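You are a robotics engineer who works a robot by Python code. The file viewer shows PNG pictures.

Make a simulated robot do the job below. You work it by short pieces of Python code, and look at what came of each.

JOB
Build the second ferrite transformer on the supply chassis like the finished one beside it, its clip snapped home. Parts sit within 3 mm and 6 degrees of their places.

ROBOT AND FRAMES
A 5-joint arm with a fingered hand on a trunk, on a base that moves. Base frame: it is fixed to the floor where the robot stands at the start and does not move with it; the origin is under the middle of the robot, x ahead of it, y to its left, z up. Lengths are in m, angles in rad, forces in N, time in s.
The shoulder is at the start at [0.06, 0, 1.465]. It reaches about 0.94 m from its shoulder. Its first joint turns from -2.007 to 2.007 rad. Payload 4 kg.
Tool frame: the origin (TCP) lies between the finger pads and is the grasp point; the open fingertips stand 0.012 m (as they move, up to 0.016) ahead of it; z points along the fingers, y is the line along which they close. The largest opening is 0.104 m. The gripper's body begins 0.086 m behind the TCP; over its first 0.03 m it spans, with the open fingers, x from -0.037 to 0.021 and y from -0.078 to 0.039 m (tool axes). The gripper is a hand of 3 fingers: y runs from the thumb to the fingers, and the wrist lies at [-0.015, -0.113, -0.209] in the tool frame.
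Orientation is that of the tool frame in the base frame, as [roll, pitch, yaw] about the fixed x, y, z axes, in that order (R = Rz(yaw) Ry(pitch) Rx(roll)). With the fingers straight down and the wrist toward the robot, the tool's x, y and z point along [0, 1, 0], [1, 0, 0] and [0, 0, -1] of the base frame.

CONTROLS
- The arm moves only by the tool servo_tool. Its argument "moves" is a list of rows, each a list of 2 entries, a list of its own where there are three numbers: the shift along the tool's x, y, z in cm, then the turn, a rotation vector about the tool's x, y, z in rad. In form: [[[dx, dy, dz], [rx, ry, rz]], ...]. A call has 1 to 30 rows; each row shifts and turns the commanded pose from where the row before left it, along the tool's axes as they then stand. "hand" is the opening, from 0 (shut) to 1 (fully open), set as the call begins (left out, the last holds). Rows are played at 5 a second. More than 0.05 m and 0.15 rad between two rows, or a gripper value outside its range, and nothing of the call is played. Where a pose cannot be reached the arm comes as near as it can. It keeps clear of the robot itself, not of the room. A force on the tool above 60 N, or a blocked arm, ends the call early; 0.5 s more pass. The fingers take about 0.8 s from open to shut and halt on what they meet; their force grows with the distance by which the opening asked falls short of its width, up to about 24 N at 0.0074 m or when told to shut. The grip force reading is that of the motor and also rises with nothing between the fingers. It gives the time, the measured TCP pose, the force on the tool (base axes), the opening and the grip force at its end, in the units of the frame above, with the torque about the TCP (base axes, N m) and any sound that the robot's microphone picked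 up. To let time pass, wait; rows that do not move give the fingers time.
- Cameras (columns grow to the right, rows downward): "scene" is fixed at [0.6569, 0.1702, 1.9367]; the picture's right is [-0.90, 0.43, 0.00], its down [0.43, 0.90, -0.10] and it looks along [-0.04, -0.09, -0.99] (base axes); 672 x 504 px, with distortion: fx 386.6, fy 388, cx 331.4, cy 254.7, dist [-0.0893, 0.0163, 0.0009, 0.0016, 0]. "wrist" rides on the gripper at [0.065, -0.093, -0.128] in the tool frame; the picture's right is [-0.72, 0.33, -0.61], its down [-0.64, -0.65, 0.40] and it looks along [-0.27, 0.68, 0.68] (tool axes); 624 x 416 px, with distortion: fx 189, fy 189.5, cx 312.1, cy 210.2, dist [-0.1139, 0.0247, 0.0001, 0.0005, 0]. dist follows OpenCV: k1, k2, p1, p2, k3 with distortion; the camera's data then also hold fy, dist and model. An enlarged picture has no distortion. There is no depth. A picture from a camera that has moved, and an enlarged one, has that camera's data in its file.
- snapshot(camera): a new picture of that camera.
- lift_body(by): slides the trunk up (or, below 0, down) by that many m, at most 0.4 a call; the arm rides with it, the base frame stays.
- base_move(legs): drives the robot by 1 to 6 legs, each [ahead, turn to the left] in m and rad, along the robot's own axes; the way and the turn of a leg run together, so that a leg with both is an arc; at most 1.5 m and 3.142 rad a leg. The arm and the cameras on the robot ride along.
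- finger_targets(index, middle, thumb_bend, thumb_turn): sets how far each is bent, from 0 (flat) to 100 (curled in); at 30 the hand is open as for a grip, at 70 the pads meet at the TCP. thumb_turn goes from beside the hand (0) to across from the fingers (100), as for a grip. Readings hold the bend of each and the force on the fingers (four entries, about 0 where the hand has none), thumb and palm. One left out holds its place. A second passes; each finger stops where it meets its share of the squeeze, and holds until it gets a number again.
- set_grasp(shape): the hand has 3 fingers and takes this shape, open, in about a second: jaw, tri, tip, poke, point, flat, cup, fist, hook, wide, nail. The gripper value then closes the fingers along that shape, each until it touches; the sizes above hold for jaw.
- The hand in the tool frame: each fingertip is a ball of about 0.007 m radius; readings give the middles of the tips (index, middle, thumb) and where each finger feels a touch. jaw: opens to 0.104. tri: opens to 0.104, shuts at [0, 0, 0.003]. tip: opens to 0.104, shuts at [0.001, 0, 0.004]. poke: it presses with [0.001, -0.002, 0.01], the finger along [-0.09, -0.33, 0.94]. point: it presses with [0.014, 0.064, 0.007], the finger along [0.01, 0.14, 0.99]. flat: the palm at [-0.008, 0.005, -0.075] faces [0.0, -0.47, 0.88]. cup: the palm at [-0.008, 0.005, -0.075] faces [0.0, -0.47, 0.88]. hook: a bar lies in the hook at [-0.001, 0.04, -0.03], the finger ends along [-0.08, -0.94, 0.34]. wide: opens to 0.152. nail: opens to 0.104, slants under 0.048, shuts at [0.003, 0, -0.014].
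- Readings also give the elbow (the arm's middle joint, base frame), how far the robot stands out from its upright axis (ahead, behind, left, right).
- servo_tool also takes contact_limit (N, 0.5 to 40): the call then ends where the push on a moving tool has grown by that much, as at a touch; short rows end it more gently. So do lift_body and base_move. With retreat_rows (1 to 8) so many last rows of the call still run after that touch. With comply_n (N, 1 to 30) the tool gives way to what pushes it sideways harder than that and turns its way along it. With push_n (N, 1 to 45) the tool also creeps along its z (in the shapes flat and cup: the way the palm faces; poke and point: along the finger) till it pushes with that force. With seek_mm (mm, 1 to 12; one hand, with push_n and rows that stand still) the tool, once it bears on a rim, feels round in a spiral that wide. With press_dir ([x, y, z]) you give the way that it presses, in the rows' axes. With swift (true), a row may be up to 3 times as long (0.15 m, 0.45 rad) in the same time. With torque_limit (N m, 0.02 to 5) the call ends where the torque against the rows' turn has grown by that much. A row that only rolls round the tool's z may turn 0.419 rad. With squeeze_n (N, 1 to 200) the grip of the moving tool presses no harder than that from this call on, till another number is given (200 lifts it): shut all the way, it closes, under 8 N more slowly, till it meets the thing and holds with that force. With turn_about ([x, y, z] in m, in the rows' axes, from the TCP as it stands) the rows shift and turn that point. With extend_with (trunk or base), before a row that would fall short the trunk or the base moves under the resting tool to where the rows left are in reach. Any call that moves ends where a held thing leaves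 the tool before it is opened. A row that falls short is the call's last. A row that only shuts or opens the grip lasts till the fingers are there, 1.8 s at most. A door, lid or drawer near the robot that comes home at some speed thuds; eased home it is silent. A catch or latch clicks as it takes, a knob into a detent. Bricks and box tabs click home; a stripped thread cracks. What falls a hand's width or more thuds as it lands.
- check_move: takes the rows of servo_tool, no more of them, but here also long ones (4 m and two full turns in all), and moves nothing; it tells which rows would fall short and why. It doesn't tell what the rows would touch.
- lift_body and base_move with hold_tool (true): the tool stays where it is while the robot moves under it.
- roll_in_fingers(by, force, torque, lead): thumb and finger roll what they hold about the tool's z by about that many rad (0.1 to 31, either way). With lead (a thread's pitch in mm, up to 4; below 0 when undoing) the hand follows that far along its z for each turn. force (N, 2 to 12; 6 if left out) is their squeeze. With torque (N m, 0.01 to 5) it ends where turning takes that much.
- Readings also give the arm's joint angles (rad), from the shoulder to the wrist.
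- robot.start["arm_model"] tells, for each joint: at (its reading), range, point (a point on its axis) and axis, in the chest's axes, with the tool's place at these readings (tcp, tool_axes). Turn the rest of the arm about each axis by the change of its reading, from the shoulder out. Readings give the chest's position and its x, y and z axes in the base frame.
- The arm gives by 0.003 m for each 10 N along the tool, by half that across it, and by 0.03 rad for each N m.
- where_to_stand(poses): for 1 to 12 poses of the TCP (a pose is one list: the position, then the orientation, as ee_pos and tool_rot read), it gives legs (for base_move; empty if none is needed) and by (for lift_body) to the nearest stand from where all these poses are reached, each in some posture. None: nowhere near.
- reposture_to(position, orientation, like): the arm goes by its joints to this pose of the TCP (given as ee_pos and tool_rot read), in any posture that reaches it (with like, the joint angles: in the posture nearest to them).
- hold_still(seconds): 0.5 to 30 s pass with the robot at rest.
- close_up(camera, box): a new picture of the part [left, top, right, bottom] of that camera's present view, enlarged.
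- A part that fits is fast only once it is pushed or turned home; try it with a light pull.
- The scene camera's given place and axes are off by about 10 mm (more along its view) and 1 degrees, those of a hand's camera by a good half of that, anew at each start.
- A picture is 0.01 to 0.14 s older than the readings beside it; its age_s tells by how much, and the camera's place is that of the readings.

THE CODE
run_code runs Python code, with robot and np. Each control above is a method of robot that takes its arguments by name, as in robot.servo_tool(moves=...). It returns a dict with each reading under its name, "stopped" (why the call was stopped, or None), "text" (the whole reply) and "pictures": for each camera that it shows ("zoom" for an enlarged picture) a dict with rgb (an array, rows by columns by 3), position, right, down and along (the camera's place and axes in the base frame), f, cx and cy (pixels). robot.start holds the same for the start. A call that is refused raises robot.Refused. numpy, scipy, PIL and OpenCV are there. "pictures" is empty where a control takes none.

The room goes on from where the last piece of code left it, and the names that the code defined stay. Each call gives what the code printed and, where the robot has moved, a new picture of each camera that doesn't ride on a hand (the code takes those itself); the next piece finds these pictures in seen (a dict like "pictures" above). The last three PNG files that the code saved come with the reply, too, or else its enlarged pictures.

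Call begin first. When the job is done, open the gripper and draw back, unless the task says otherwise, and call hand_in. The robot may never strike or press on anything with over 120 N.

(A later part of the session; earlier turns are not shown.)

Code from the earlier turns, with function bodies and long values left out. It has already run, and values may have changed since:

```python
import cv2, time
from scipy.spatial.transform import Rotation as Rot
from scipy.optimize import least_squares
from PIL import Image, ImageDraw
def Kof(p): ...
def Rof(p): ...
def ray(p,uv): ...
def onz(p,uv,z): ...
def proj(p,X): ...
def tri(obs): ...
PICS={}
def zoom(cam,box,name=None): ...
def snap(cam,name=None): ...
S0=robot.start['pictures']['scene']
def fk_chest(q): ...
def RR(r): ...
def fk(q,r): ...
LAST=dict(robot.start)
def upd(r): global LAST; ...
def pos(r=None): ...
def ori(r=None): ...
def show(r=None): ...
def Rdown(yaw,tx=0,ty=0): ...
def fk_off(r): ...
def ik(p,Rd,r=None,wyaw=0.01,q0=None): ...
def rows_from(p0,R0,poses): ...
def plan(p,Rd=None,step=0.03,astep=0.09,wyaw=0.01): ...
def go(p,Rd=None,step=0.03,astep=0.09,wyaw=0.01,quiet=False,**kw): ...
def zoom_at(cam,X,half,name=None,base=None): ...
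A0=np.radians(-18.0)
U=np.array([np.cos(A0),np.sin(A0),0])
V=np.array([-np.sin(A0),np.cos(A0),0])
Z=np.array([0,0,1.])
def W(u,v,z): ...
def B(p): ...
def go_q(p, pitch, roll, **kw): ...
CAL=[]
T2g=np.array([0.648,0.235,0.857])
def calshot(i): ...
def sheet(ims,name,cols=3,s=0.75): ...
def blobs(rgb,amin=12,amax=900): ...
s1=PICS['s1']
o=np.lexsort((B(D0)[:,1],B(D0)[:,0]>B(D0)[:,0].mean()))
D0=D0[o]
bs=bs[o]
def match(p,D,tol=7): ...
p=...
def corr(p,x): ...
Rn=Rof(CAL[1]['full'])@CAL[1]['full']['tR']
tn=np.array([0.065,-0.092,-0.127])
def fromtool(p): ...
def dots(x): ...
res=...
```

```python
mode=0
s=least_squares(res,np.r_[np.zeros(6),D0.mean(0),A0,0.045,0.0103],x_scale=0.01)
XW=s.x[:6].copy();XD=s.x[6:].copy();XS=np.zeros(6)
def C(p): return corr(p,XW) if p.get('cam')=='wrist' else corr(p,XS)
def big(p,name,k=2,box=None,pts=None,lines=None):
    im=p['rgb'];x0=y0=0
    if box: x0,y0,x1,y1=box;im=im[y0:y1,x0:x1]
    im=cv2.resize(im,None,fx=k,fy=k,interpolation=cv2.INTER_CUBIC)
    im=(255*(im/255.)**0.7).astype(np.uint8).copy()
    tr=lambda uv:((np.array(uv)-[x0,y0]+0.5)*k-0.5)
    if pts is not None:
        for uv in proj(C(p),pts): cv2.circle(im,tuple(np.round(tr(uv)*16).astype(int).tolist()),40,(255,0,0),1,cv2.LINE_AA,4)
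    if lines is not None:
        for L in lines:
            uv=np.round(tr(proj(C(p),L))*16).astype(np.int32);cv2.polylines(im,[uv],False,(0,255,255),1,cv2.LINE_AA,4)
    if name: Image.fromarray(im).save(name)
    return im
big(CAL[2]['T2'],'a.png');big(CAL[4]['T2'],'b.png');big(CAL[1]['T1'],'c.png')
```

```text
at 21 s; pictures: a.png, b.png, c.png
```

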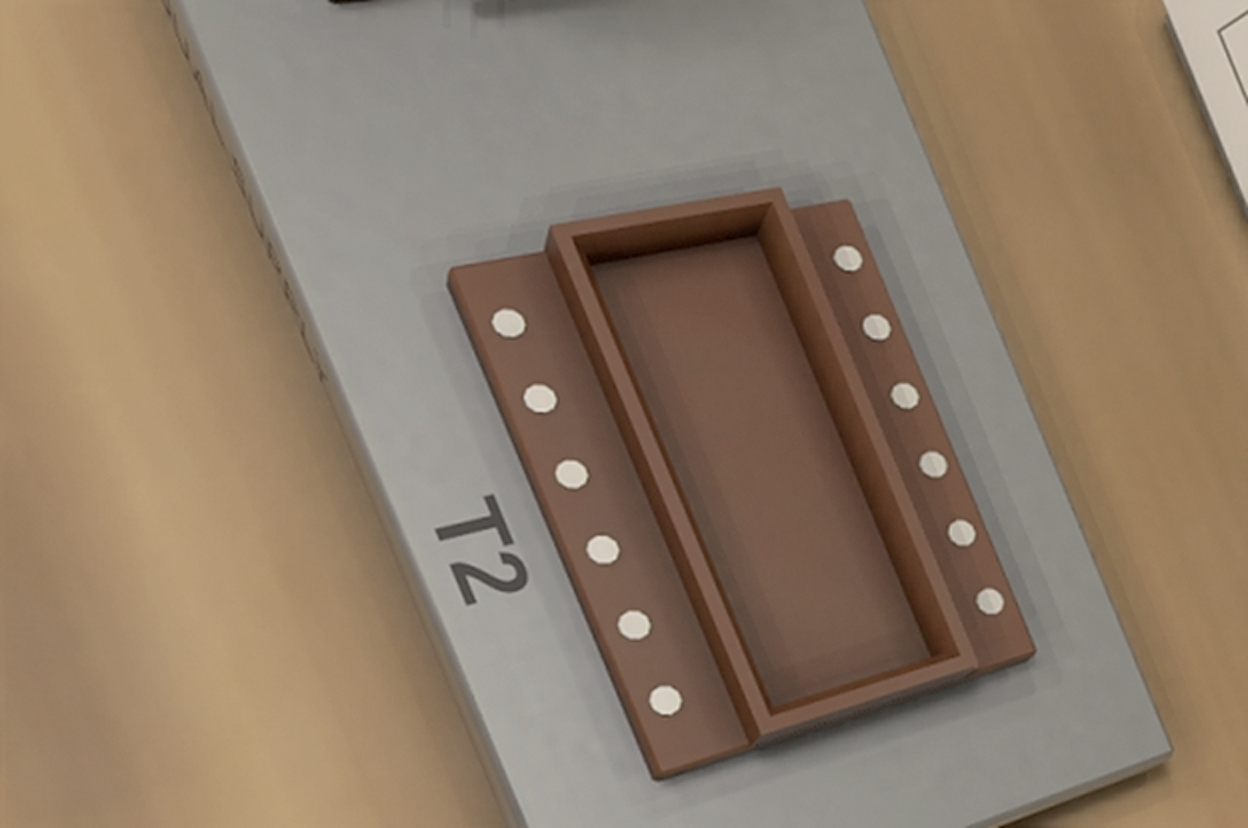

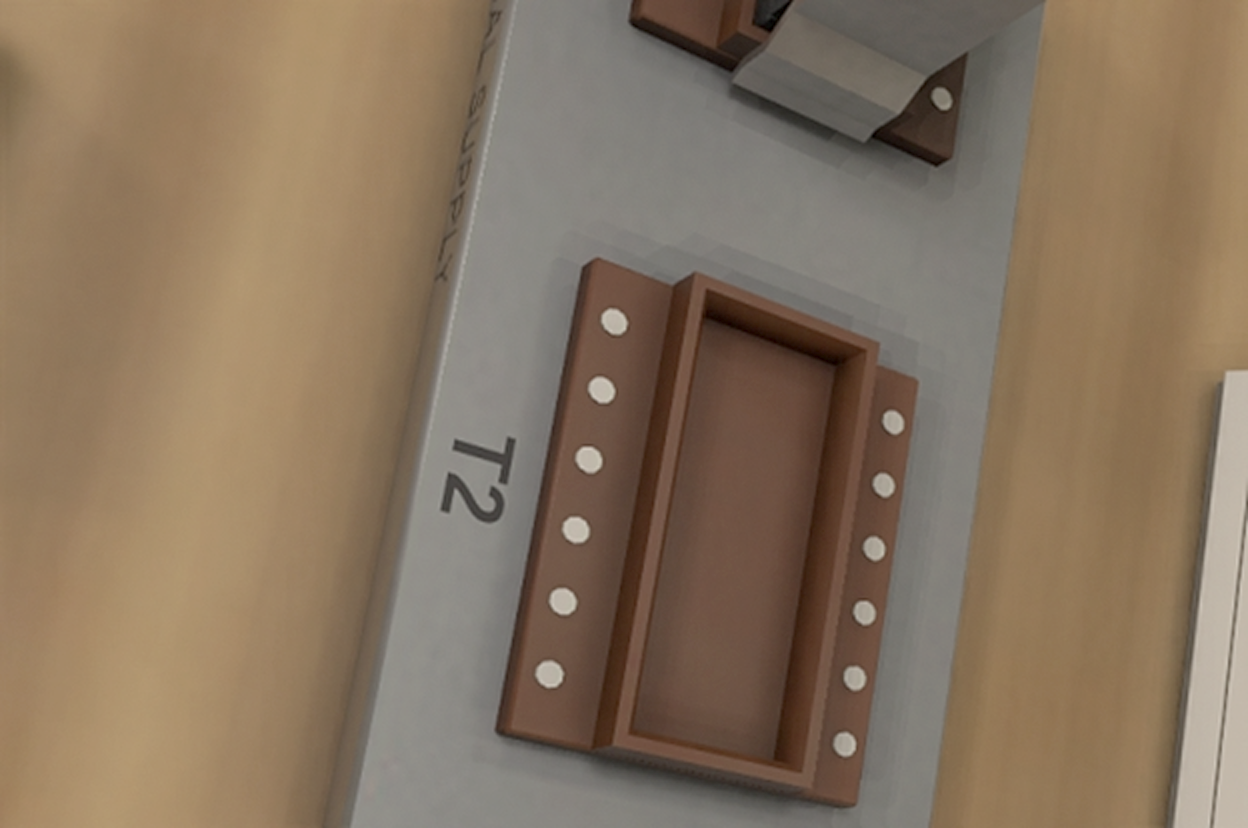

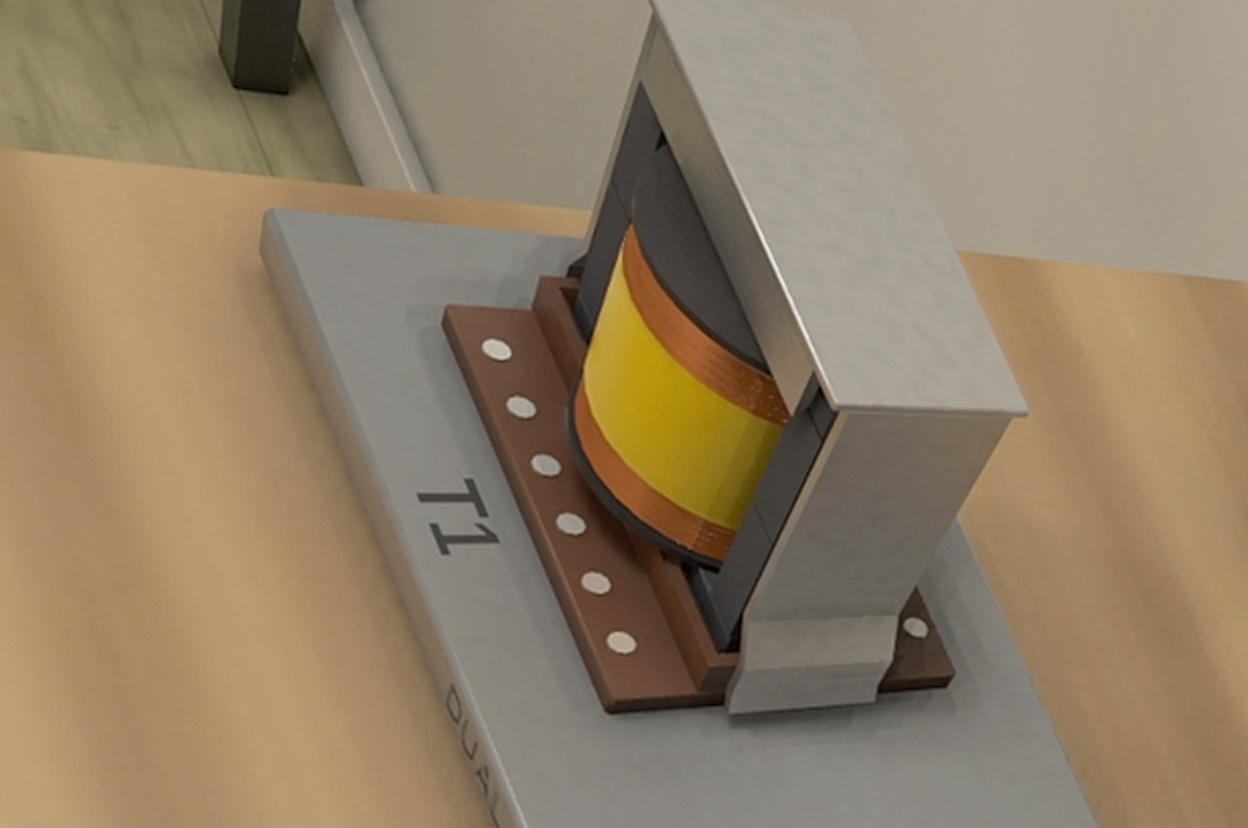

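```python
TC=XD[:3].copy();TA=XD[3]
U=np.array([np.cos(TA),np.sin(TA),0]);V=np.array([-np.sin(TA),np.cos(TA),0])
def L(p): return B(np.array(p)-TC)*1000      # header frame, mm
def G(u,v,z): return TC+W(u,v,z)/1000
h=lambda uv,k=2:((uv[0]+0.5)/k-0.5,(uv[1]+0.5)/k-0.5)
def tr2(*obs,k=2):
    X,e=tri([(C(p),h(uv,k)) for p,uv in obs]);print(L(X).round(2),'err %.2f'%(max(e)*1000));return X
a,b=CAL[2]['T2'],CAL[4]['T2']
for x,y in zip([(552,227),(780,188),(975,667),(760,741),(571,237),(770,203),(958,654),(771,715),(590,265),(757,235)],[(693,272),(879,343),(812,788),(611,746),(706,289),(864,350),(801,772),(629,733),(704,316),(836,365)]):
    tr2((a,x),(b,y))
big(CAL[4]['T1'],'a.png');big(CAL[3]['T1'],'b.png');big(CAL[0]['T1'],'c.png')
```

```text
[-13.22  34.88   2.29] err 0.09
[14.93 33.69  5.42] err 0.09
[ 12.32 -34.43  10.72] err 0.15
[-15.86 -34.61   9.34] err 0.27
[-12.77  31.29   6.72] err 0.02
[13.41 32.45  4.05] err 0.03
[ 12.88 -31.5    5.62] err 0.03
[-12.48 -31.65   5.95] err 0.12
[-10.95  28.91   3.16] err 0.05
[12.33 31.11 -1.99] err 0.13
at 21 s; pictures: a.png, b.png, c.png
```

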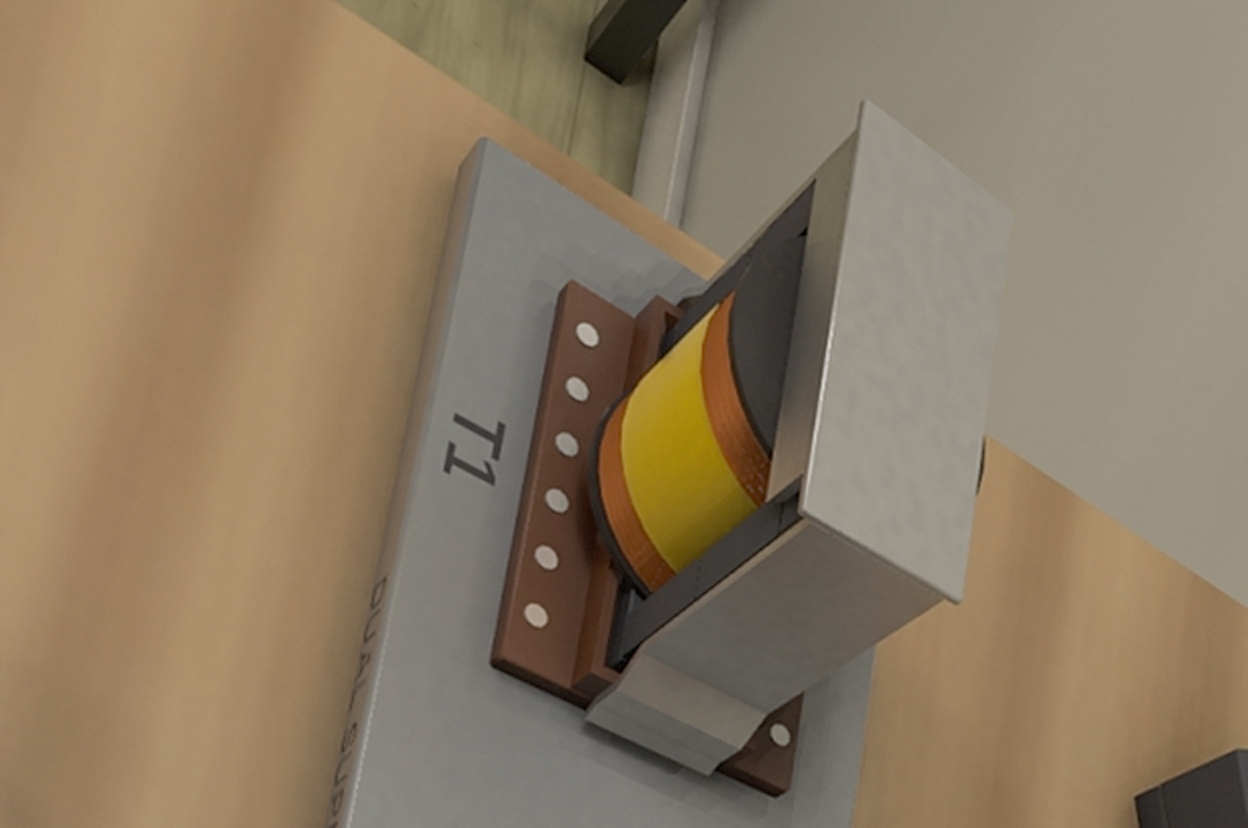

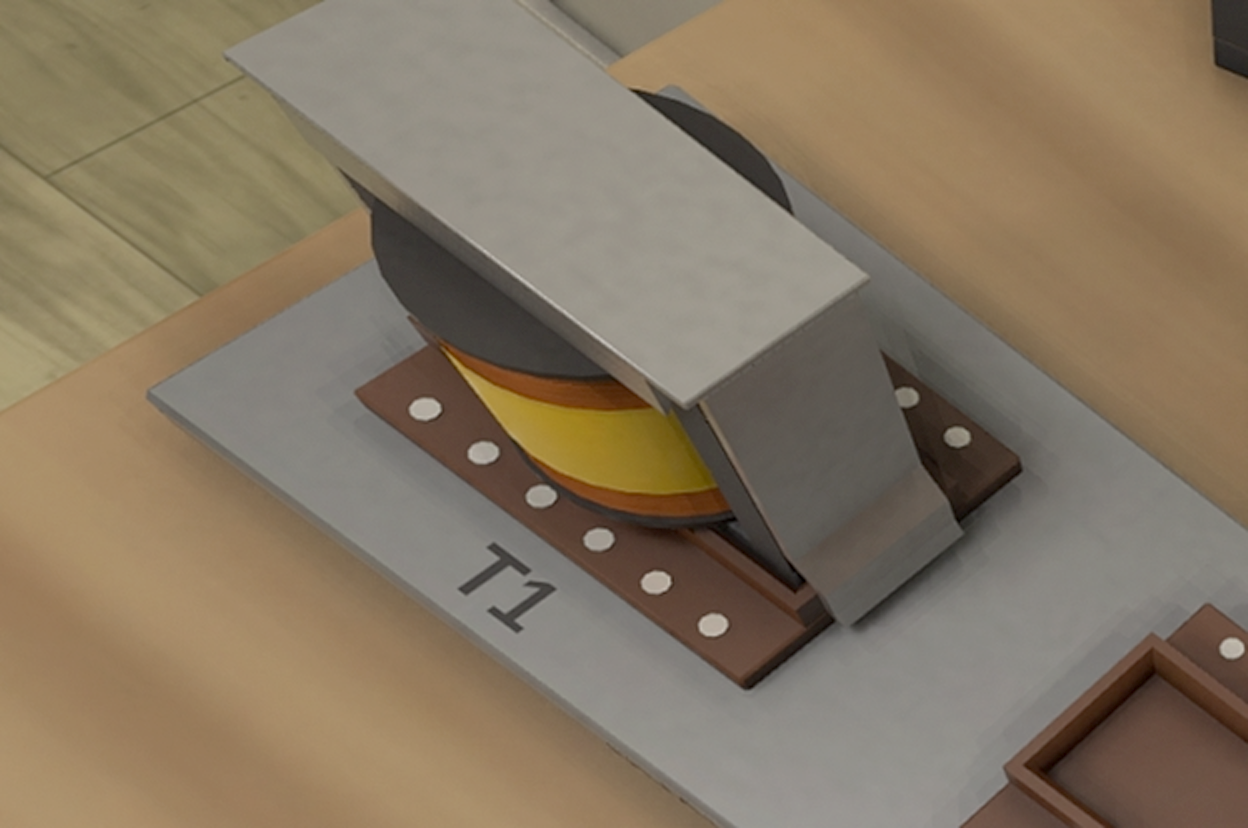

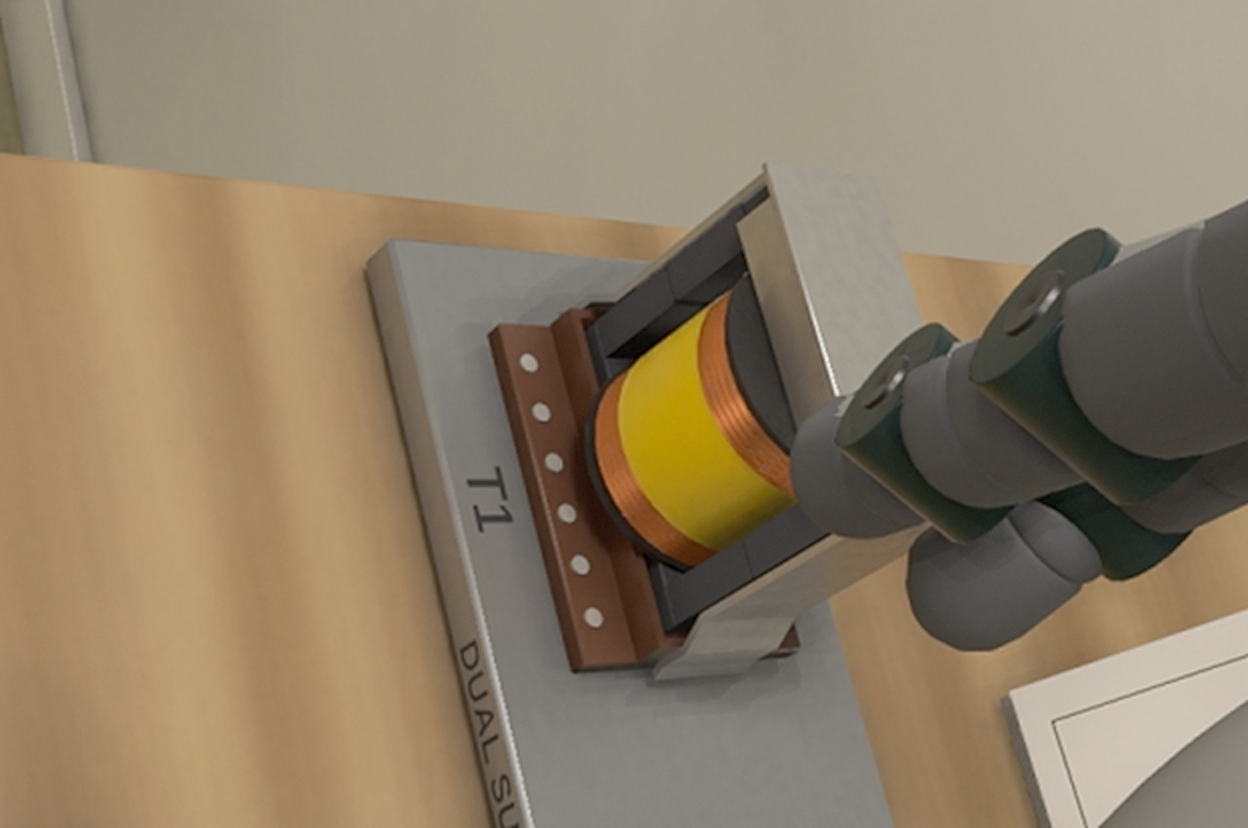

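```python
T=[c['T1'] for c in CAL]
for n,o in [('top fn',{4:(803,513),3:(686,404),1:(835,405)}),('top bn',{4:(961,599),3:(869,276),1:(1027,411)}),('top ff',{4:(864,100),3:(224,53),0:(766,163)}),
 ('tip nf',{4:(586,718),3:(846,625),1:(729,713),0:(654,680)}),('tip nb',{4:(710,773),3:(963,532),1:(875,702)}),('bend',{4:(641,652),3:(783,558),1:(746,621)}),
 ('flange',{4:(815,179),0:(737,225),1:(641,83),3:(338,168)}),('chassis',{4:(484,138),3:(148,393),0:(392,240),1:(272,209)}),('hdr',{4:(497,657),3:(746,678),1:(611,699)}),
 ('split in',{0:(745,540),1:(756,508)}),('split out',{0:(753,578),1:(772,546)}),('dot0',{4:(535,615),3:(713,625),1:(621,643),0:(594,617)}),('dot5',{4:(587,335),3:(425,409),1:(496,350),0:(529,363)}),('rim',{4:(590,672),3:(801,604),1:(711,654)})]:
    print(n,end=' ');tr2(*[(T[i],uv) for i,uv in o.items()])
def rect(hu,hv,z,u0=0,v0=0): return np.array([G(u0+a*hu,v0+b*hv,z) for a,b in[(-1,-1),(-1,1),(1,1),(1,-1),(-1,-1)]])
for z in(5,6,7):
    print(z,[L(onz(C(a),h(x),TC[2]+z/1000))[:2].round(2) for x in [(552,227),(780,188),(975,667),(760,741),(571,237),(770,203),(958,654),(771,715)]])
for z in(-1,0,1):
    print(z,[L(onz(C(a),h(x),TC[2]+z/1000))[:2].round(2) for x in [(590,265),(757,235)]])
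```

```text
top fn [-13.01  71.62  63.25] err 0.53
top bn [12.72 71.8  63.64] err 0.34
top ff [-13.19 135.08  63.93] err 0.30
tip nf [-10.91  66.99  -1.15] err 0.35
tip nb [10.82 66.91 -0.78] err 0.11
bend [-11.14  72.39  15.22] err 0.73
flange [-13.77 127.87  53.7 ] err 2.62
chassis [-41.4  155.34  -4.82] err 0.56
hdr [-24.79  72.07  -4.31] err 0.72
split in [-11.06  80.1   31.52] err 0.29
split out [-11.7   73.31  31.96] err 0.09
dot0 [-22.25  78.51   0.76] err 0.33
dot5 [-22.22 128.39   0.89] err 0.45
rim [-13.85  71.12   6.24] err 1.53
5 [array([-13.95,  33.62]), array([15.1 , 33.77]), array([ 14.59, -33.73]), array([-14.63, -34.25]), array([-12.29,  31.99]), array([13.05, 32.02]), array([ 13.12, -31.43]), array([-12.19, -31.62])]
6 [array([-14.22,  33.2 ]), array([14.71, 33.35]), array([ 14.2 , -33.88]), array([-14.9 , -34.39]), array([-12.57,  31.57]), array([12.67, 31.6 ]), array([ 12.74, -31.59]), array([-12.47, -31.77])]
7 [array([-14.49,  32.77]), array([14.32, 32.92]), array([ 13.81, -34.02]), array([-15.17, -34.54]), array([-12.84,  31.15]), array([12.29, 31.18]), array([ 12.36, -31.75]), array([-12.74, -31.93])]
-1 [array([-9.78, 30.53]), array([11.98, 30.56])]
0 [array([-10.06,  30.13]), array([11.61, 30.16])]
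1 [array([-10.34,  29.73]), array([11.24, 29.76])]
at 21 s; pictures: none, as the robot has not moved
```

```python
upd(robot.hold_still(seconds=0.5))
sheet([c['pcb']['rgb'] for c in CAL],'a.png',cols=2,s=1)
p=zoom_at('scene',[0.50,0.07,0.86],70,'s2')
```

```text
at 22 s; pictures: scene, a.png, s2.png
```

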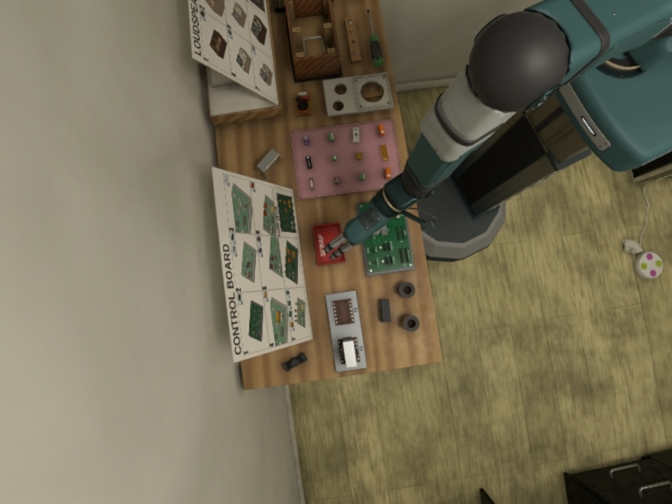

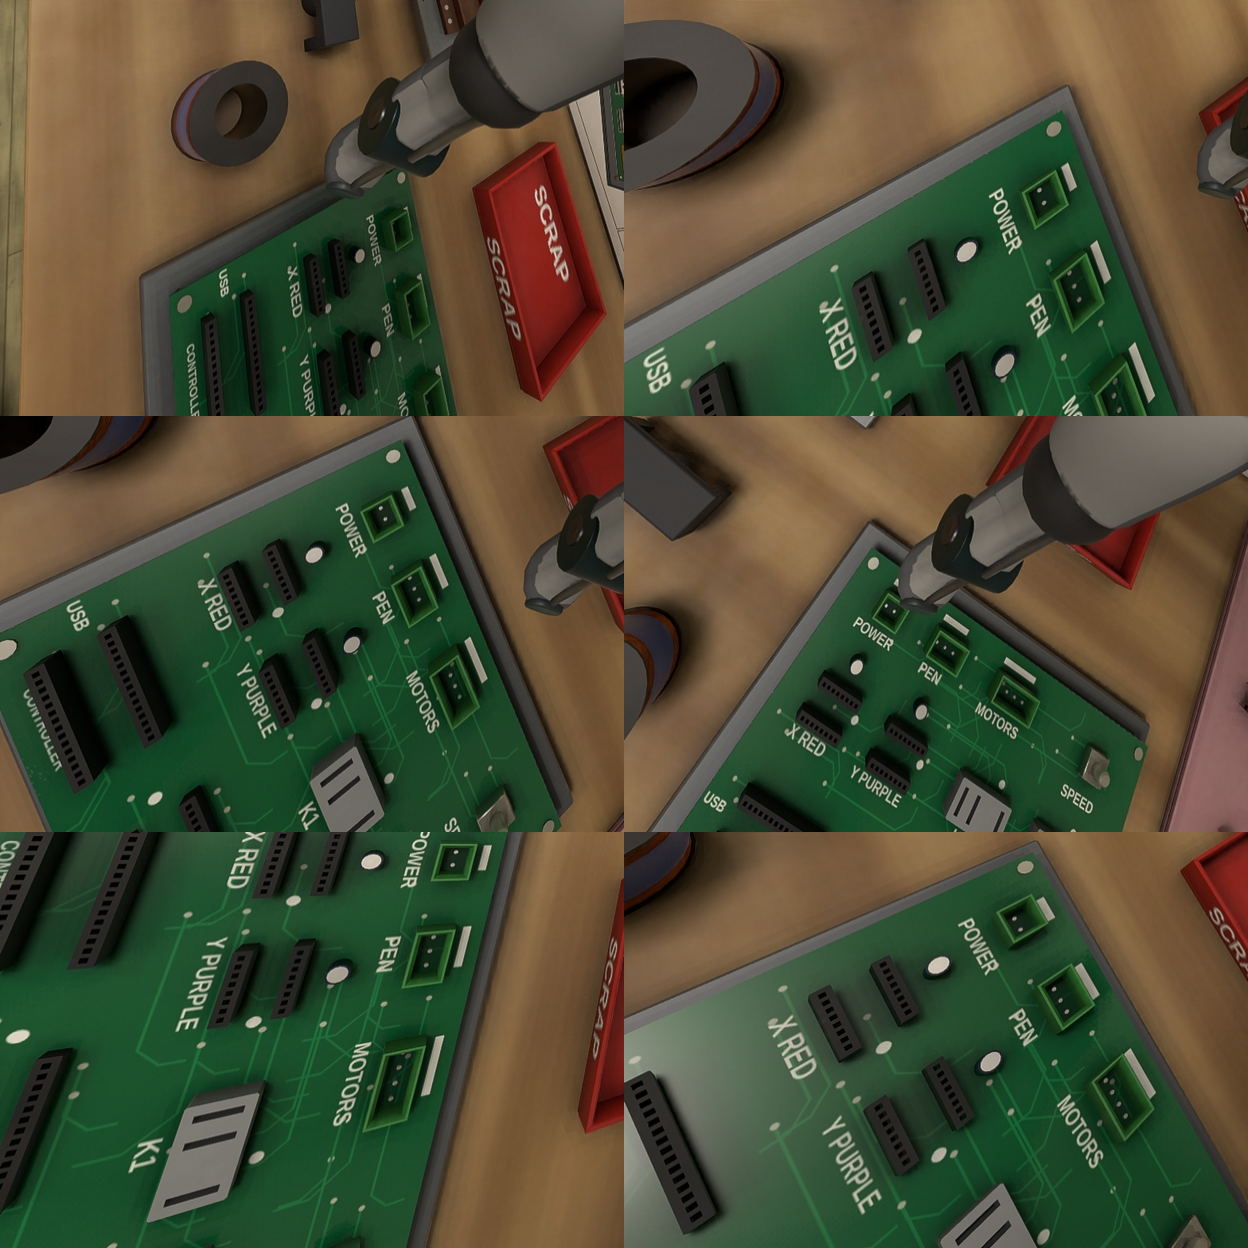

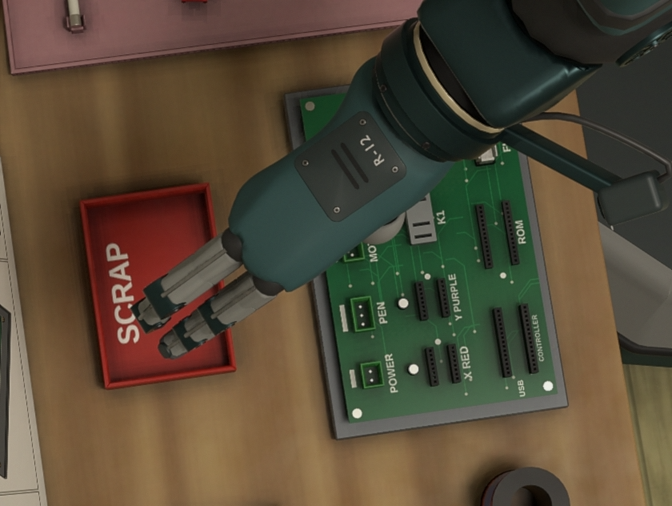

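```python
def cent(p,uv,r=12,ch=0):
    g=p['rgb'][...,ch].astype(float);x,y=int(round(uv[0])),int(round(uv[1]))
    x0,y0=max(0,x-r),max(0,y-r);w=g[y0:y+r+1,x0:x+r+1]
    pk=g[y-1:y+2,x-1:x+2].max();bg=np.percentile(w,30)
    n,lab=cv2.connectedComponents((w>(pk+bg)/2).astype(np.uint8));l=lab[y-y0,x-x0]
    if l==0: return np.array(uv,float)
    mk=cv2.dilate((lab==l).astype(np.uint8),np.ones((3,3)))>0
    ys,xs=np.nonzero(mk);wt=np.clip((w[mk]-bg)/(pk-bg),0,0.9)
    return np.array([(xs*wt).sum()/wt.sum()+x0,(ys*wt).sum()/wt.sum()+y0])
P=[c['pcb'] for c in CAL];s2=PICS['s2']
FE={'pw':[(P[0],(401,177)),(P[1],(429,128)),(P[2],(393,40)),(P[3],(249,147)),(P[5],(401,35)),(s2,(357,413))],
'usb':[(P[0],(184,302)),(s2,(548,386))],
'sp':[(P[3],(515,337)),(s2,(310,106))],
'c1':[(P[0],(359,255)),(P[1],(342,249)),(P[2],(314,135)),(P[3],(232,249)),(P[4],(371,29)),(P[5],(314,133)),(s2,(413,369))],
'c2':[(P[0],(375,347)),(P[1],(380,363)),(P[2],(351,228)),(P[3],(297,295)),(P[4],(337,141)),(P[5],(366,230)),(s2,(402,303))]}
FE={k:[(p,cent(p,uv,12 if p['cam']=='wrist' else 7)) for p,uv in v] for k,v in FE.items()}
FE['d0']=[(T[i],cent(T[i],h(uv),12,2)) for i,uv in {4:(535,615),3:(713,625),1:(621,643),0:(594,617)}.items()]+[(s1,cent(s1,(398,313),7,2))]
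FE['d5']=[(T[i],cent(T[i],h(uv),12,2)) for i,uv in {4:(587,335),3:(425,409),1:(496,350),0:(529,363)}.items()]+[(s1,cent(s1,(414,426),7,2))]
FE['fn']=[(T[i],h(uv)) for i,uv in {4:(803,513),3:(686,404),1:(835,405)}.items()]+[(s1,(383.5,317))]
FE['ff']=[(T[i],h(uv)) for i,uv in {4:(864,100),3:(224,53),0:(766,163)}.items()]+[(s1,(405,471))]
keys=list(FE)
def res(x):
    xw,xs=x[:6],x[6:12];D=dots(x[12:18]);X=x[18:].reshape(-1,3);o=[]
    cc=lambda p:corr(p,xw if p['cam']=='wrist' else xs)
    for c in CAL:
        ii=list(c['m']);o.append((proj(cc(c['T2']),D[ii])-np.array([c['m'][i] for i in ii])).ravel())
    o.append((proj(cc(s1),D)-bs).ravel()*2)
    for k,Xk in zip(keys,X):
        for p,uv in FE[k]: o.append((proj(cc(p),Xk)[0]-uv)*(0.5 if k in('fn','ff') else 1.5))
    return np.concatenate(o+[xw[:3]/0.005,xw[3:]/0.01,xs[:3]/0.01,xs[3:]/0.017])
X0=np.array([tri([(C(p),uv) for p,uv in FE[k]])[0] for k in keys])
s=least_squares(res,np.r_[XW,np.zeros(6),XD,X0.ravel()],x_scale=0.01,loss='soft_l1')
print(s.x[:18],np.sqrt(np.mean(s.fun**2)),np.abs(s.fun).max(),np.sqrt(np.diag(np.linalg.inv(s.jac.T@s.jac)))[:18])
XW=s.x[:6].copy();XS=s.x[6:12].copy();XD=s.x[12:18].copy();TC=XD[:3].copy();TA=XD[3]
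U=np.array([np.cos(TA),np.sin(TA),0]);V=np.array([-np.sin(TA),np.cos(TA),0])
print(np.degrees(TA),dict(zip(keys,L(s.x[18:].reshape(-1,3)).round(1).tolist())))
p=zoom_at('scene',[0.83,0.285,0.875],28,'s_cu')
p=zoom_at('scene',[0.665,-0.24,0.90],28,'s_clip')
p=zoom_at('scene',[0.53,0.29,0.88],42,'s_parts')
```

```text
[ 0.0022 -0.0054  0.0081 -0.0097 -0.0088  0.0103 -0.0067  0.0052  0.018  -0.0015  0.0057 -0.0034  0.6615  0.2233  0.8667 -0.3088  0.044   0.01  ] 0.5297957784236362 3.4857315799151394 [0.0003 0.0004 0.0003 0.0012 0.0011 0.0008 0.0077 0.0074 0.0016 0.007  0.0073 0.0013 0.0002 0.0001 0.0003 0.0013 0.0001 0.    ]
-17.693801791376213 {'pw': [-89.9, -98.8, 4.6], 'usb': [-199.7, -98.8, 5.0], 'sp': [-90.0, -278.5, 4.9], 'c1': [-124.9, -118.9, 10.5], 'c2': [-124.9, -156.9, 10.5], 'd0': [-22.0, 78.9, -0.0], 'd5': [-22.0, 128.9, -0.1], 'fn': [-12.9, 71.8, 63.0], 'ff': [-12.8, 135.8, 63.1]}
at 22 s; pictures: s_cu.png, s_clip.png, s_parts.png
```

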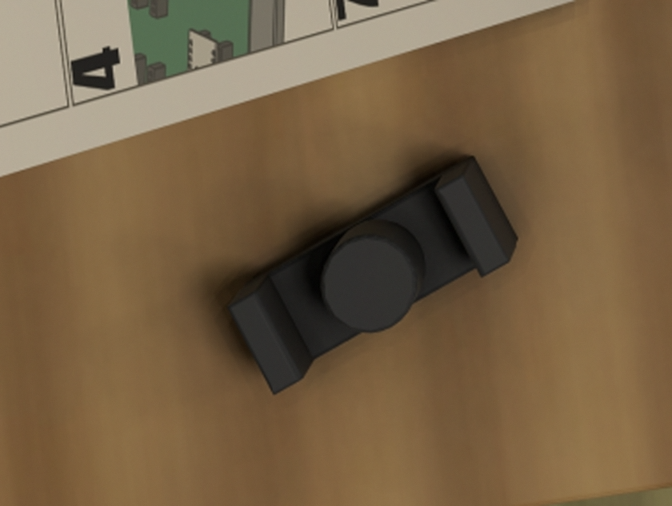

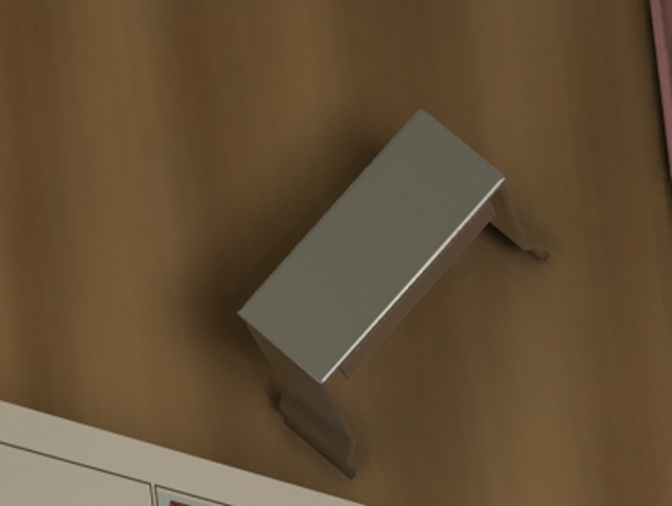

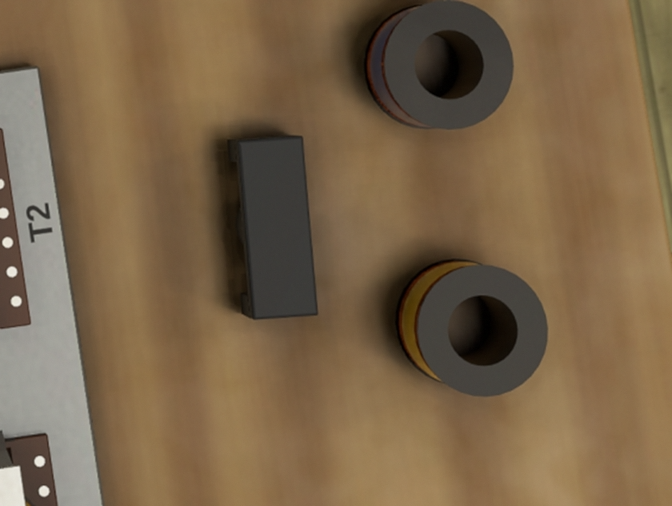

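```python
for k in('w0','w1','w2','w3','w4','w5'): PICS[k]['cam']='wrist'
w,s0=PICS['w0'],PICS['s0']
for n,a,b in [('corner',(84,33),(608,401)),('bob',(262,217),(470,232)),('ch',(271,133),(275,425)),('core',(306,279),(379,223))]:
    print(n,end=' ');tr2((w,a),(s0,b),k=1)
w5=PICS['w5'];sp=PICS['s_parts']
for a,b in [((363,106),(317,314)),((401,104),(254,318)),((415,220),(239,139)),((375,230),(302,136)),((254,87),(482,330))]:
    tr2((w5,a),(sp,b),k=1)
def lz(p,uv,z): return L(onz(C(p),uv,TC[2]+z/1000))
print('foot w0',lz(w,(267,297),-12),lz(w,(267,297),-13))
cu=PICS['s_cu'];Q=np.array([lz(cu,uv,19.5) for uv in[(229,306),(274,393),(481,276),(437,189)]]);print(Q,Q.mean(0))
d=(Q[0]+Q[1]-Q[2]-Q[3])/2;print('core up',np.degrees(np.arctan2(d[1],d[0])),np.linalg.norm(d),lz(cu,(369,283),19.5))
cl=PICS['s_clip'];Q=np.array([lz(cl,uv,53) for uv in[(238,314),(322,382),(505,180),(421,109)]]);print(Q,Q.mean(0))
d=(Q[0]+Q[1]-Q[2]-Q[3])/2;print('clip',np.degrees(np.arctan2(d[1],d[0])),np.linalg.norm(d))
Q=np.array([lz(sp,uv,19.5) for uv in[(317,314),(254,318),(239,139),(302,136)]]);print(Q,Q.mean(0))
d=(Q[0]+Q[1]-Q[2]-Q[3])/2;print('core dn',np.degrees(np.arctan2(d[1],d[0])),np.linalg.norm(d))
print('bob',[lz(sp,uv,26) for uv in[(416,330),(548,330),(448,330),(517,330),(482,264),(482,396)]])
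F=[c['full'] for c in CAL]
print('sign');tr2((S0,(233,361)),(F[1],((784-468)/.75,67/.75)),(F[5],((1189-936)/.75,(380-312)/.75)),k=1)
tr2((S0,(313,339)),(F[1],((671-468)/.75,131/.75)),(F[3],(184/.75,(439-312)/.75)),k=1)
tr2((S0,(212,168)),(F[3],(463/.75,(464-312)/.75)),k=1)
print('bench',[lz(S0,uv,-12) for uv in[(442,362),(244,389),(381,0),(294,189)]],'robot',L([0,0,0]))
print('wall',[L(onz(C(S0),uv,0)) for uv in [(300,503),(289,388),(566,472),(482,489),(420,85),(530,75),(633,180)]])
```

```text
corner [-246.54  168.52  -24.59] err 7.38
bob [-172.81   53.85   23.53] err 0.81
ch [-40.66 156.83  -9.02] err 0.41
core [-120.98   42.15   10.67] err 0.54
[-120.62   42.36   13.78] err 0.12
[-99.57  40.74  13.68] err 0.08
[-103.9   -18.39   12.75] err 0.32
[-125.05  -16.96   13.12] err 0.24
[-172.63   54.59   23.72] err 0.12
foot w0 [-132.3844   38.0519  -12.    ] [-130.5311   38.7504  -13.    ]
[[177.0126 113.5513  19.5   ]
 [169.5474 133.6437  19.5   ]
 [120.6657 114.9625  19.5   ]
 [127.8309  94.818   19.5   ]] [148.7642 114.2439  19.5   ]
core up 20.88355854128913 52.479180740606324 [145.5322 112.9716  19.5   ]
[[ 175.7004 -416.6791   53.    ]
 [ 158.7114 -398.1281   53.    ]
 [ 111.4428 -439.2057   53.    ]
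 [ 128.3377 -458.6146   53.    ]] [ 143.5481 -428.1569   53.    ]
clip 41.25807793574912 62.94089363027655
[[-119.8812   41.9724   19.5   ]
 [ -98.9199   40.3154   19.5   ]
 [-103.1222  -18.9187   19.5   ]
 [-124.1566  -16.9235   19.5   ]] [-111.52     11.6114   19.5   ]
core dn 85.89518067443993 59.21691520390932
bob [array([-150.5734,   51.1727,   26.    ]), array([-193.7357,   57.3205,   26.    ]), array([-161.039 ,   52.6633,   26.    ]), array([-183.6011,   55.877 ,   26.    ]), array([-175.6644,   32.9339,   26.    ]), array([-168.6654,   75.4676,   26.    ])]
sign
[243.23  58.01 247.73] err 1.88
[91.56 59.12 -5.09] err 3.61
[ 242.28 -356.6   247.6 ] err 0.47
bench [array([-246.262 ,  172.9669,  -12.    ]), array([296.4905, 168.8399, -12.    ]), array([-253.24  , -919.8752,  -12.    ]), array([  88.1702, -358.0605,  -12.    ])] robot [-562.3559 -413.7678 -866.6854]
wall [array([ 324.6937,  923.9896, -866.6854]), array([ 299.4419,  368.2248, -866.6854]), array([-994.5006,  985.9372, -866.6854]), array([-561.718 ,  991.0363, -866.6854]), array([ -593.1156, -1077.9371,  -866.6854]), array([-1207.3391, -1065.9354,  -866.6854]), array([-1650.9348,  -415.3673,  -866.6854])]
at 22 s; pictures: none, as the robot has not moved
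```

```python
def fake(x,y,hd,z=None):
    c,s_=np.cos(hd),np.sin(hd)
    return {'chest axes':[[c,s_,0],[-s_,c,0],[0,0,1]],'chest position':[x,y,z or LAST['chest position'][2]],'joint angles':LAST['joint angles']}
def yawof(R): return np.arctan2(R[1,1],R[0,1])
def wrap(a): return (a+np.pi)%(2*np.pi)-np.pi
def reach(base,p,Rd):
    r=fake(*base);d=np.array(p[:2])-base[:2]
    q0=np.array([-wrap(np.arctan2(d[1],d[0])-base[2]),1.3,0,1.3,0,-0.5,0]);q0[0]=np.clip(q0[0],-1.9,1.9)
    q,pp,R=ik(np.array(p),Rd,r=r,q0=q0)
    return np.degrees(wrap(yawof(R)-TA)),np.linalg.norm(pp-p)*1000,q
zT=-16.7
Q=np.array([lz(cu,uv,13.3) for uv in[(229,306),(274,393),(481,276),(437,189)]]);print(Q)
CU=lz(cu,(369,283),13.3);print('post',CU)
for v in(-250,-200,-150):
    b=G(-565,v,0);print(v,reach(np.array([b[0],b[1],TA+np.pi/2,1.30]),G(CU[0],CU[1],8),Rdown(0)))
w3=PICS['w3']
for n,uv in[('leg',(178,134)),('leg2',(233,146)),('bin',(140,122)),('desk',(82,122)),('skirt',(243,172))]: print(n,L(onz(C(w3),uv,0)))
print(LAST['joint angles'],LAST['stands out'],L(pos()))
```

```text
[[177.963  114.5315  13.3   ]
 [170.4529 134.7445  13.3   ]
 [121.2776 115.9511  13.3   ]
 [128.4859  95.6856  13.3   ]]
post [146.2935 113.9482  13.3   ]
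-250 (np.float64(22.032932578933057), np.float64(9.797868658907032e-07), array([ 1.1863,  1.67  ,  0.    ,  0.4256,  0.    ,  0.4002, -0.0002]))
-200 (np.float64(18.514032725515193), np.float64(1.95087849662014e-07), array([ 1.2477,  1.5334,  0.    ,  0.7091,  0.    ,  0.2532, -0.0002]))
-150 (np.float64(14.839756119804163), np.float64(6.737113605371777e-07), array([ 1.3118,  1.4649,  0.    ,  0.8574,  0.    ,  0.1734, -0.0001]))
leg [-111.2133 1053.6664 -866.6854]
leg2 [ 270.407  1046.2242 -866.6854]
bin [-322.6478 1089.5533 -866.6854]
desk [-551.9578  997.2996 -866.6854]
skirt [ 319.6638  810.5641 -866.6854]
[-0.119, 1.204, 0.0, 1.965, 0.0, -0.92, 0.002] [0.645, 0.286, 0.326, 0.326] [ -39.7127 -166.7348  154.8146]
at 22 s; pictures: none, as the robot has not moved
```

```python
def basepose():
    c=LAST['chest position'];return np.array([*LAST['robot x, y, heading'],c[2]])
def showbase():
    b=basepose();print('base uv',L([b[0],b[1],0])[:2],'hd %.2f'%np.degrees(wrap(b[2]-TA)),'chest z',b[3],LAST['stands out'],LAST['stopped'])
r=go(G(-90,-190,190),Rdown(0))
r=upd(robot.base_move(legs=[[0,float(wrap(TA+np.pi/2-basepose()[2]))]]));showbase();print(r['text'])
```

```text
t 23.1 pos [0.5183 0.0699 1.057 ] yaw_y 6.66 zax [ 0.0037 -0.0006 -1.    ] F [1.2, -0.1, 0.0] M [-0.01, 0.04, 0.0] open 0.1035 gf 0.0 stop None
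   err mm [0.2794 0.2809 0.3146] deg [-0.0329 -0.2111 -0.0812]
base uv [-562.0251 -410.1984] hd 89.89 chest z 1.4642 [0.595, 0.286, 0.326, 0.326] None
time: 26.7
ee_pos: [0.0938, 0.5138, 1.0561]
tool_rot: [3.138, 0.0, 2.947]
force: [0.2, 0.1, 0.6]
moment: [0.0, 0.0, -0.01]
opening: 0.1035
grasp_force: 0.0
shape: jaw
bend: [30.0, 30.0, 30.0, 97.0]
finger forces: [0.0, 0.0, 0.0, 0.1, 0.0, 0.0]
fingertips: [[0.006, 0.0579, 0.0034], [-0.0108, 0.0586, 0.0047], [0.0002, -0.0591, 0.0016]]
joint angles: [-0.117, 0.995, 0.0, 2.131, 0.0, -0.634, 0.0]
elbow: [0.0771, 0.3557, 1.617]
trunk travel left (down, up): [-0.978, 0.012]
robot x, y, heading: [0.0014, 0.0033, 1.26]
stands out: [0.595, 0.286, 0.326, 0.326]
chest position: [0.0012, 0.0008, 1.4642]
chest axes: [[0.3075, 0.9515, -0.0001], [-0.9515, 0.3075, 0.0], [0.0001, 0.0001, 1.0]]
at 27 s; pictures: scene
```

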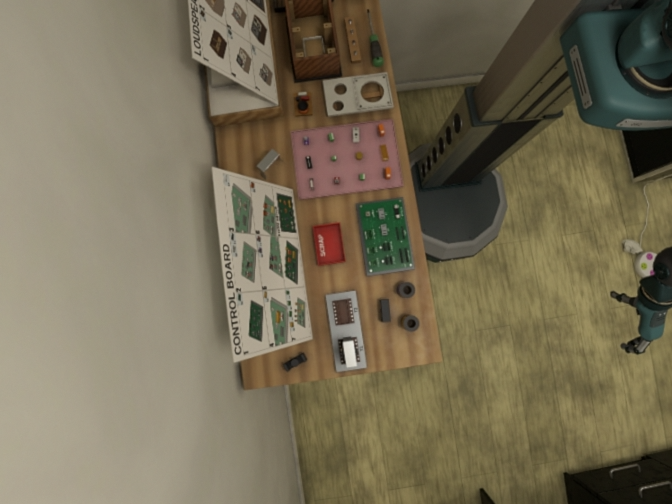

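```python
def basepose():
    c=LAST['chest position'];a=LAST['chest axes'][0];return np.array([c[0],c[1],np.arctan2(a[1],a[0]),c[2]])
r=upd(robot.base_move(legs=[[0.24,0]]));showbase()
r=upd(robot.base_move(legs=[[0,float(np.radians(21-90))]]));showbase()
print(reach(basepose()*[1,1,1,0]+[0,0,0,1.3],G(CU[0],CU[1],8),Rdown(0)));show();print(L(pos()))
p=snap('wrist','a')
```

```text
base uv [-562.1959 -169.1472] hd 89.83 chest z 1.4653 [0.593, 0.286, 0.326, 0.326] None
base uv [-561.4618 -166.1839] hd 21.75 chest z 1.4648 [0.594, 0.286, 0.326, 0.326] None
(np.float64(20.382780442509254), np.float64(7.507346409434637e-07), array([ 0.0242,  1.3448,  0.    ,  1.1311,  0.    ,  0.02  , -0.0004]))
t 32.0 pos [0.5863 0.3412 1.0554] yaw_y 10.78 zax [ 0.0029 -0.0015 -1.    ] F [-0.2, 0.0, 0.1] M [-0.01, 0.0, 0.02] open 0.1035 gf 0.0 stop None
[-107.4921   89.4857  188.7146]
at 32 s; pictures: scene, a.png
```

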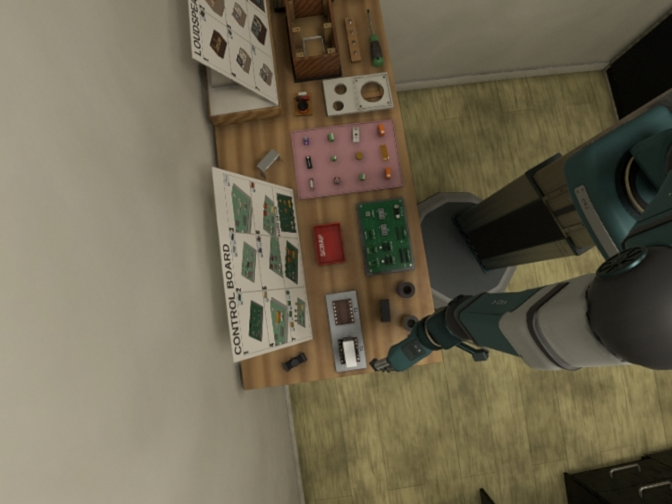

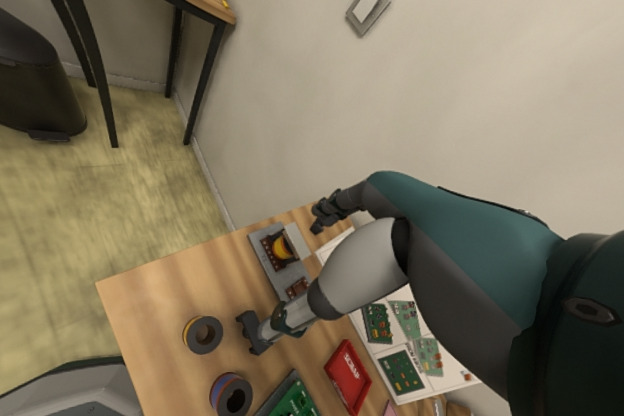

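```python
r=go(G(-20,70,190),Rdown(0))
r=upd(robot.lift_body(by=-0.16,hold_tool=True));show();showbase()
r=go(G(120,104,130),Rdown(0),hand=0.85)
upd(robot.hold_still(seconds=0.6))
b=snap('wrist','a')
p=zoom_at('wrist',G(146,114,0),52,'wc1',base=b)
```

```text
t 33.0 pos [0.6632 0.2975 1.0557] yaw_y 4.48 zax [-0.0036 -0.0003 -1.    ] F [-0.2, -0.7, 0.0] M [0.03, 0.0, -0.03] open 0.1035 gf 0.0 stop None
   err mm [-0.531   1.4554 -0.9854] deg [-0.0189  0.2073  0.0086]
t 36.0 pos [0.6623 0.2966 1.0567] yaw_y 4.71 zax [ 0.0007 -0.0009 -1.    ] F [0.4, 0.0, -1.0] M [0.02, -0.04, 0.0] open 0.1035 gf 0.0 stop None
base uv [-562.2058 -167.4709] hd 21.82 chest z 1.3054 [0.666, 0.286, 0.326, 0.326] None
t 37.7 pos [0.8083 0.2861 0.9969] yaw_y 2.48 zax [-0.0027  0.0019 -1.    ] F [0.5, -0.4, -0.3] M [0.02, -0.06, 0.06] open 0.0892 gf 0.1 stop None
   err mm [0.8582 0.214  0.2146] deg [ 0.1077  0.1534 -0.2704]
at 38 s; pictures: scene, a.png, wc1.png
```

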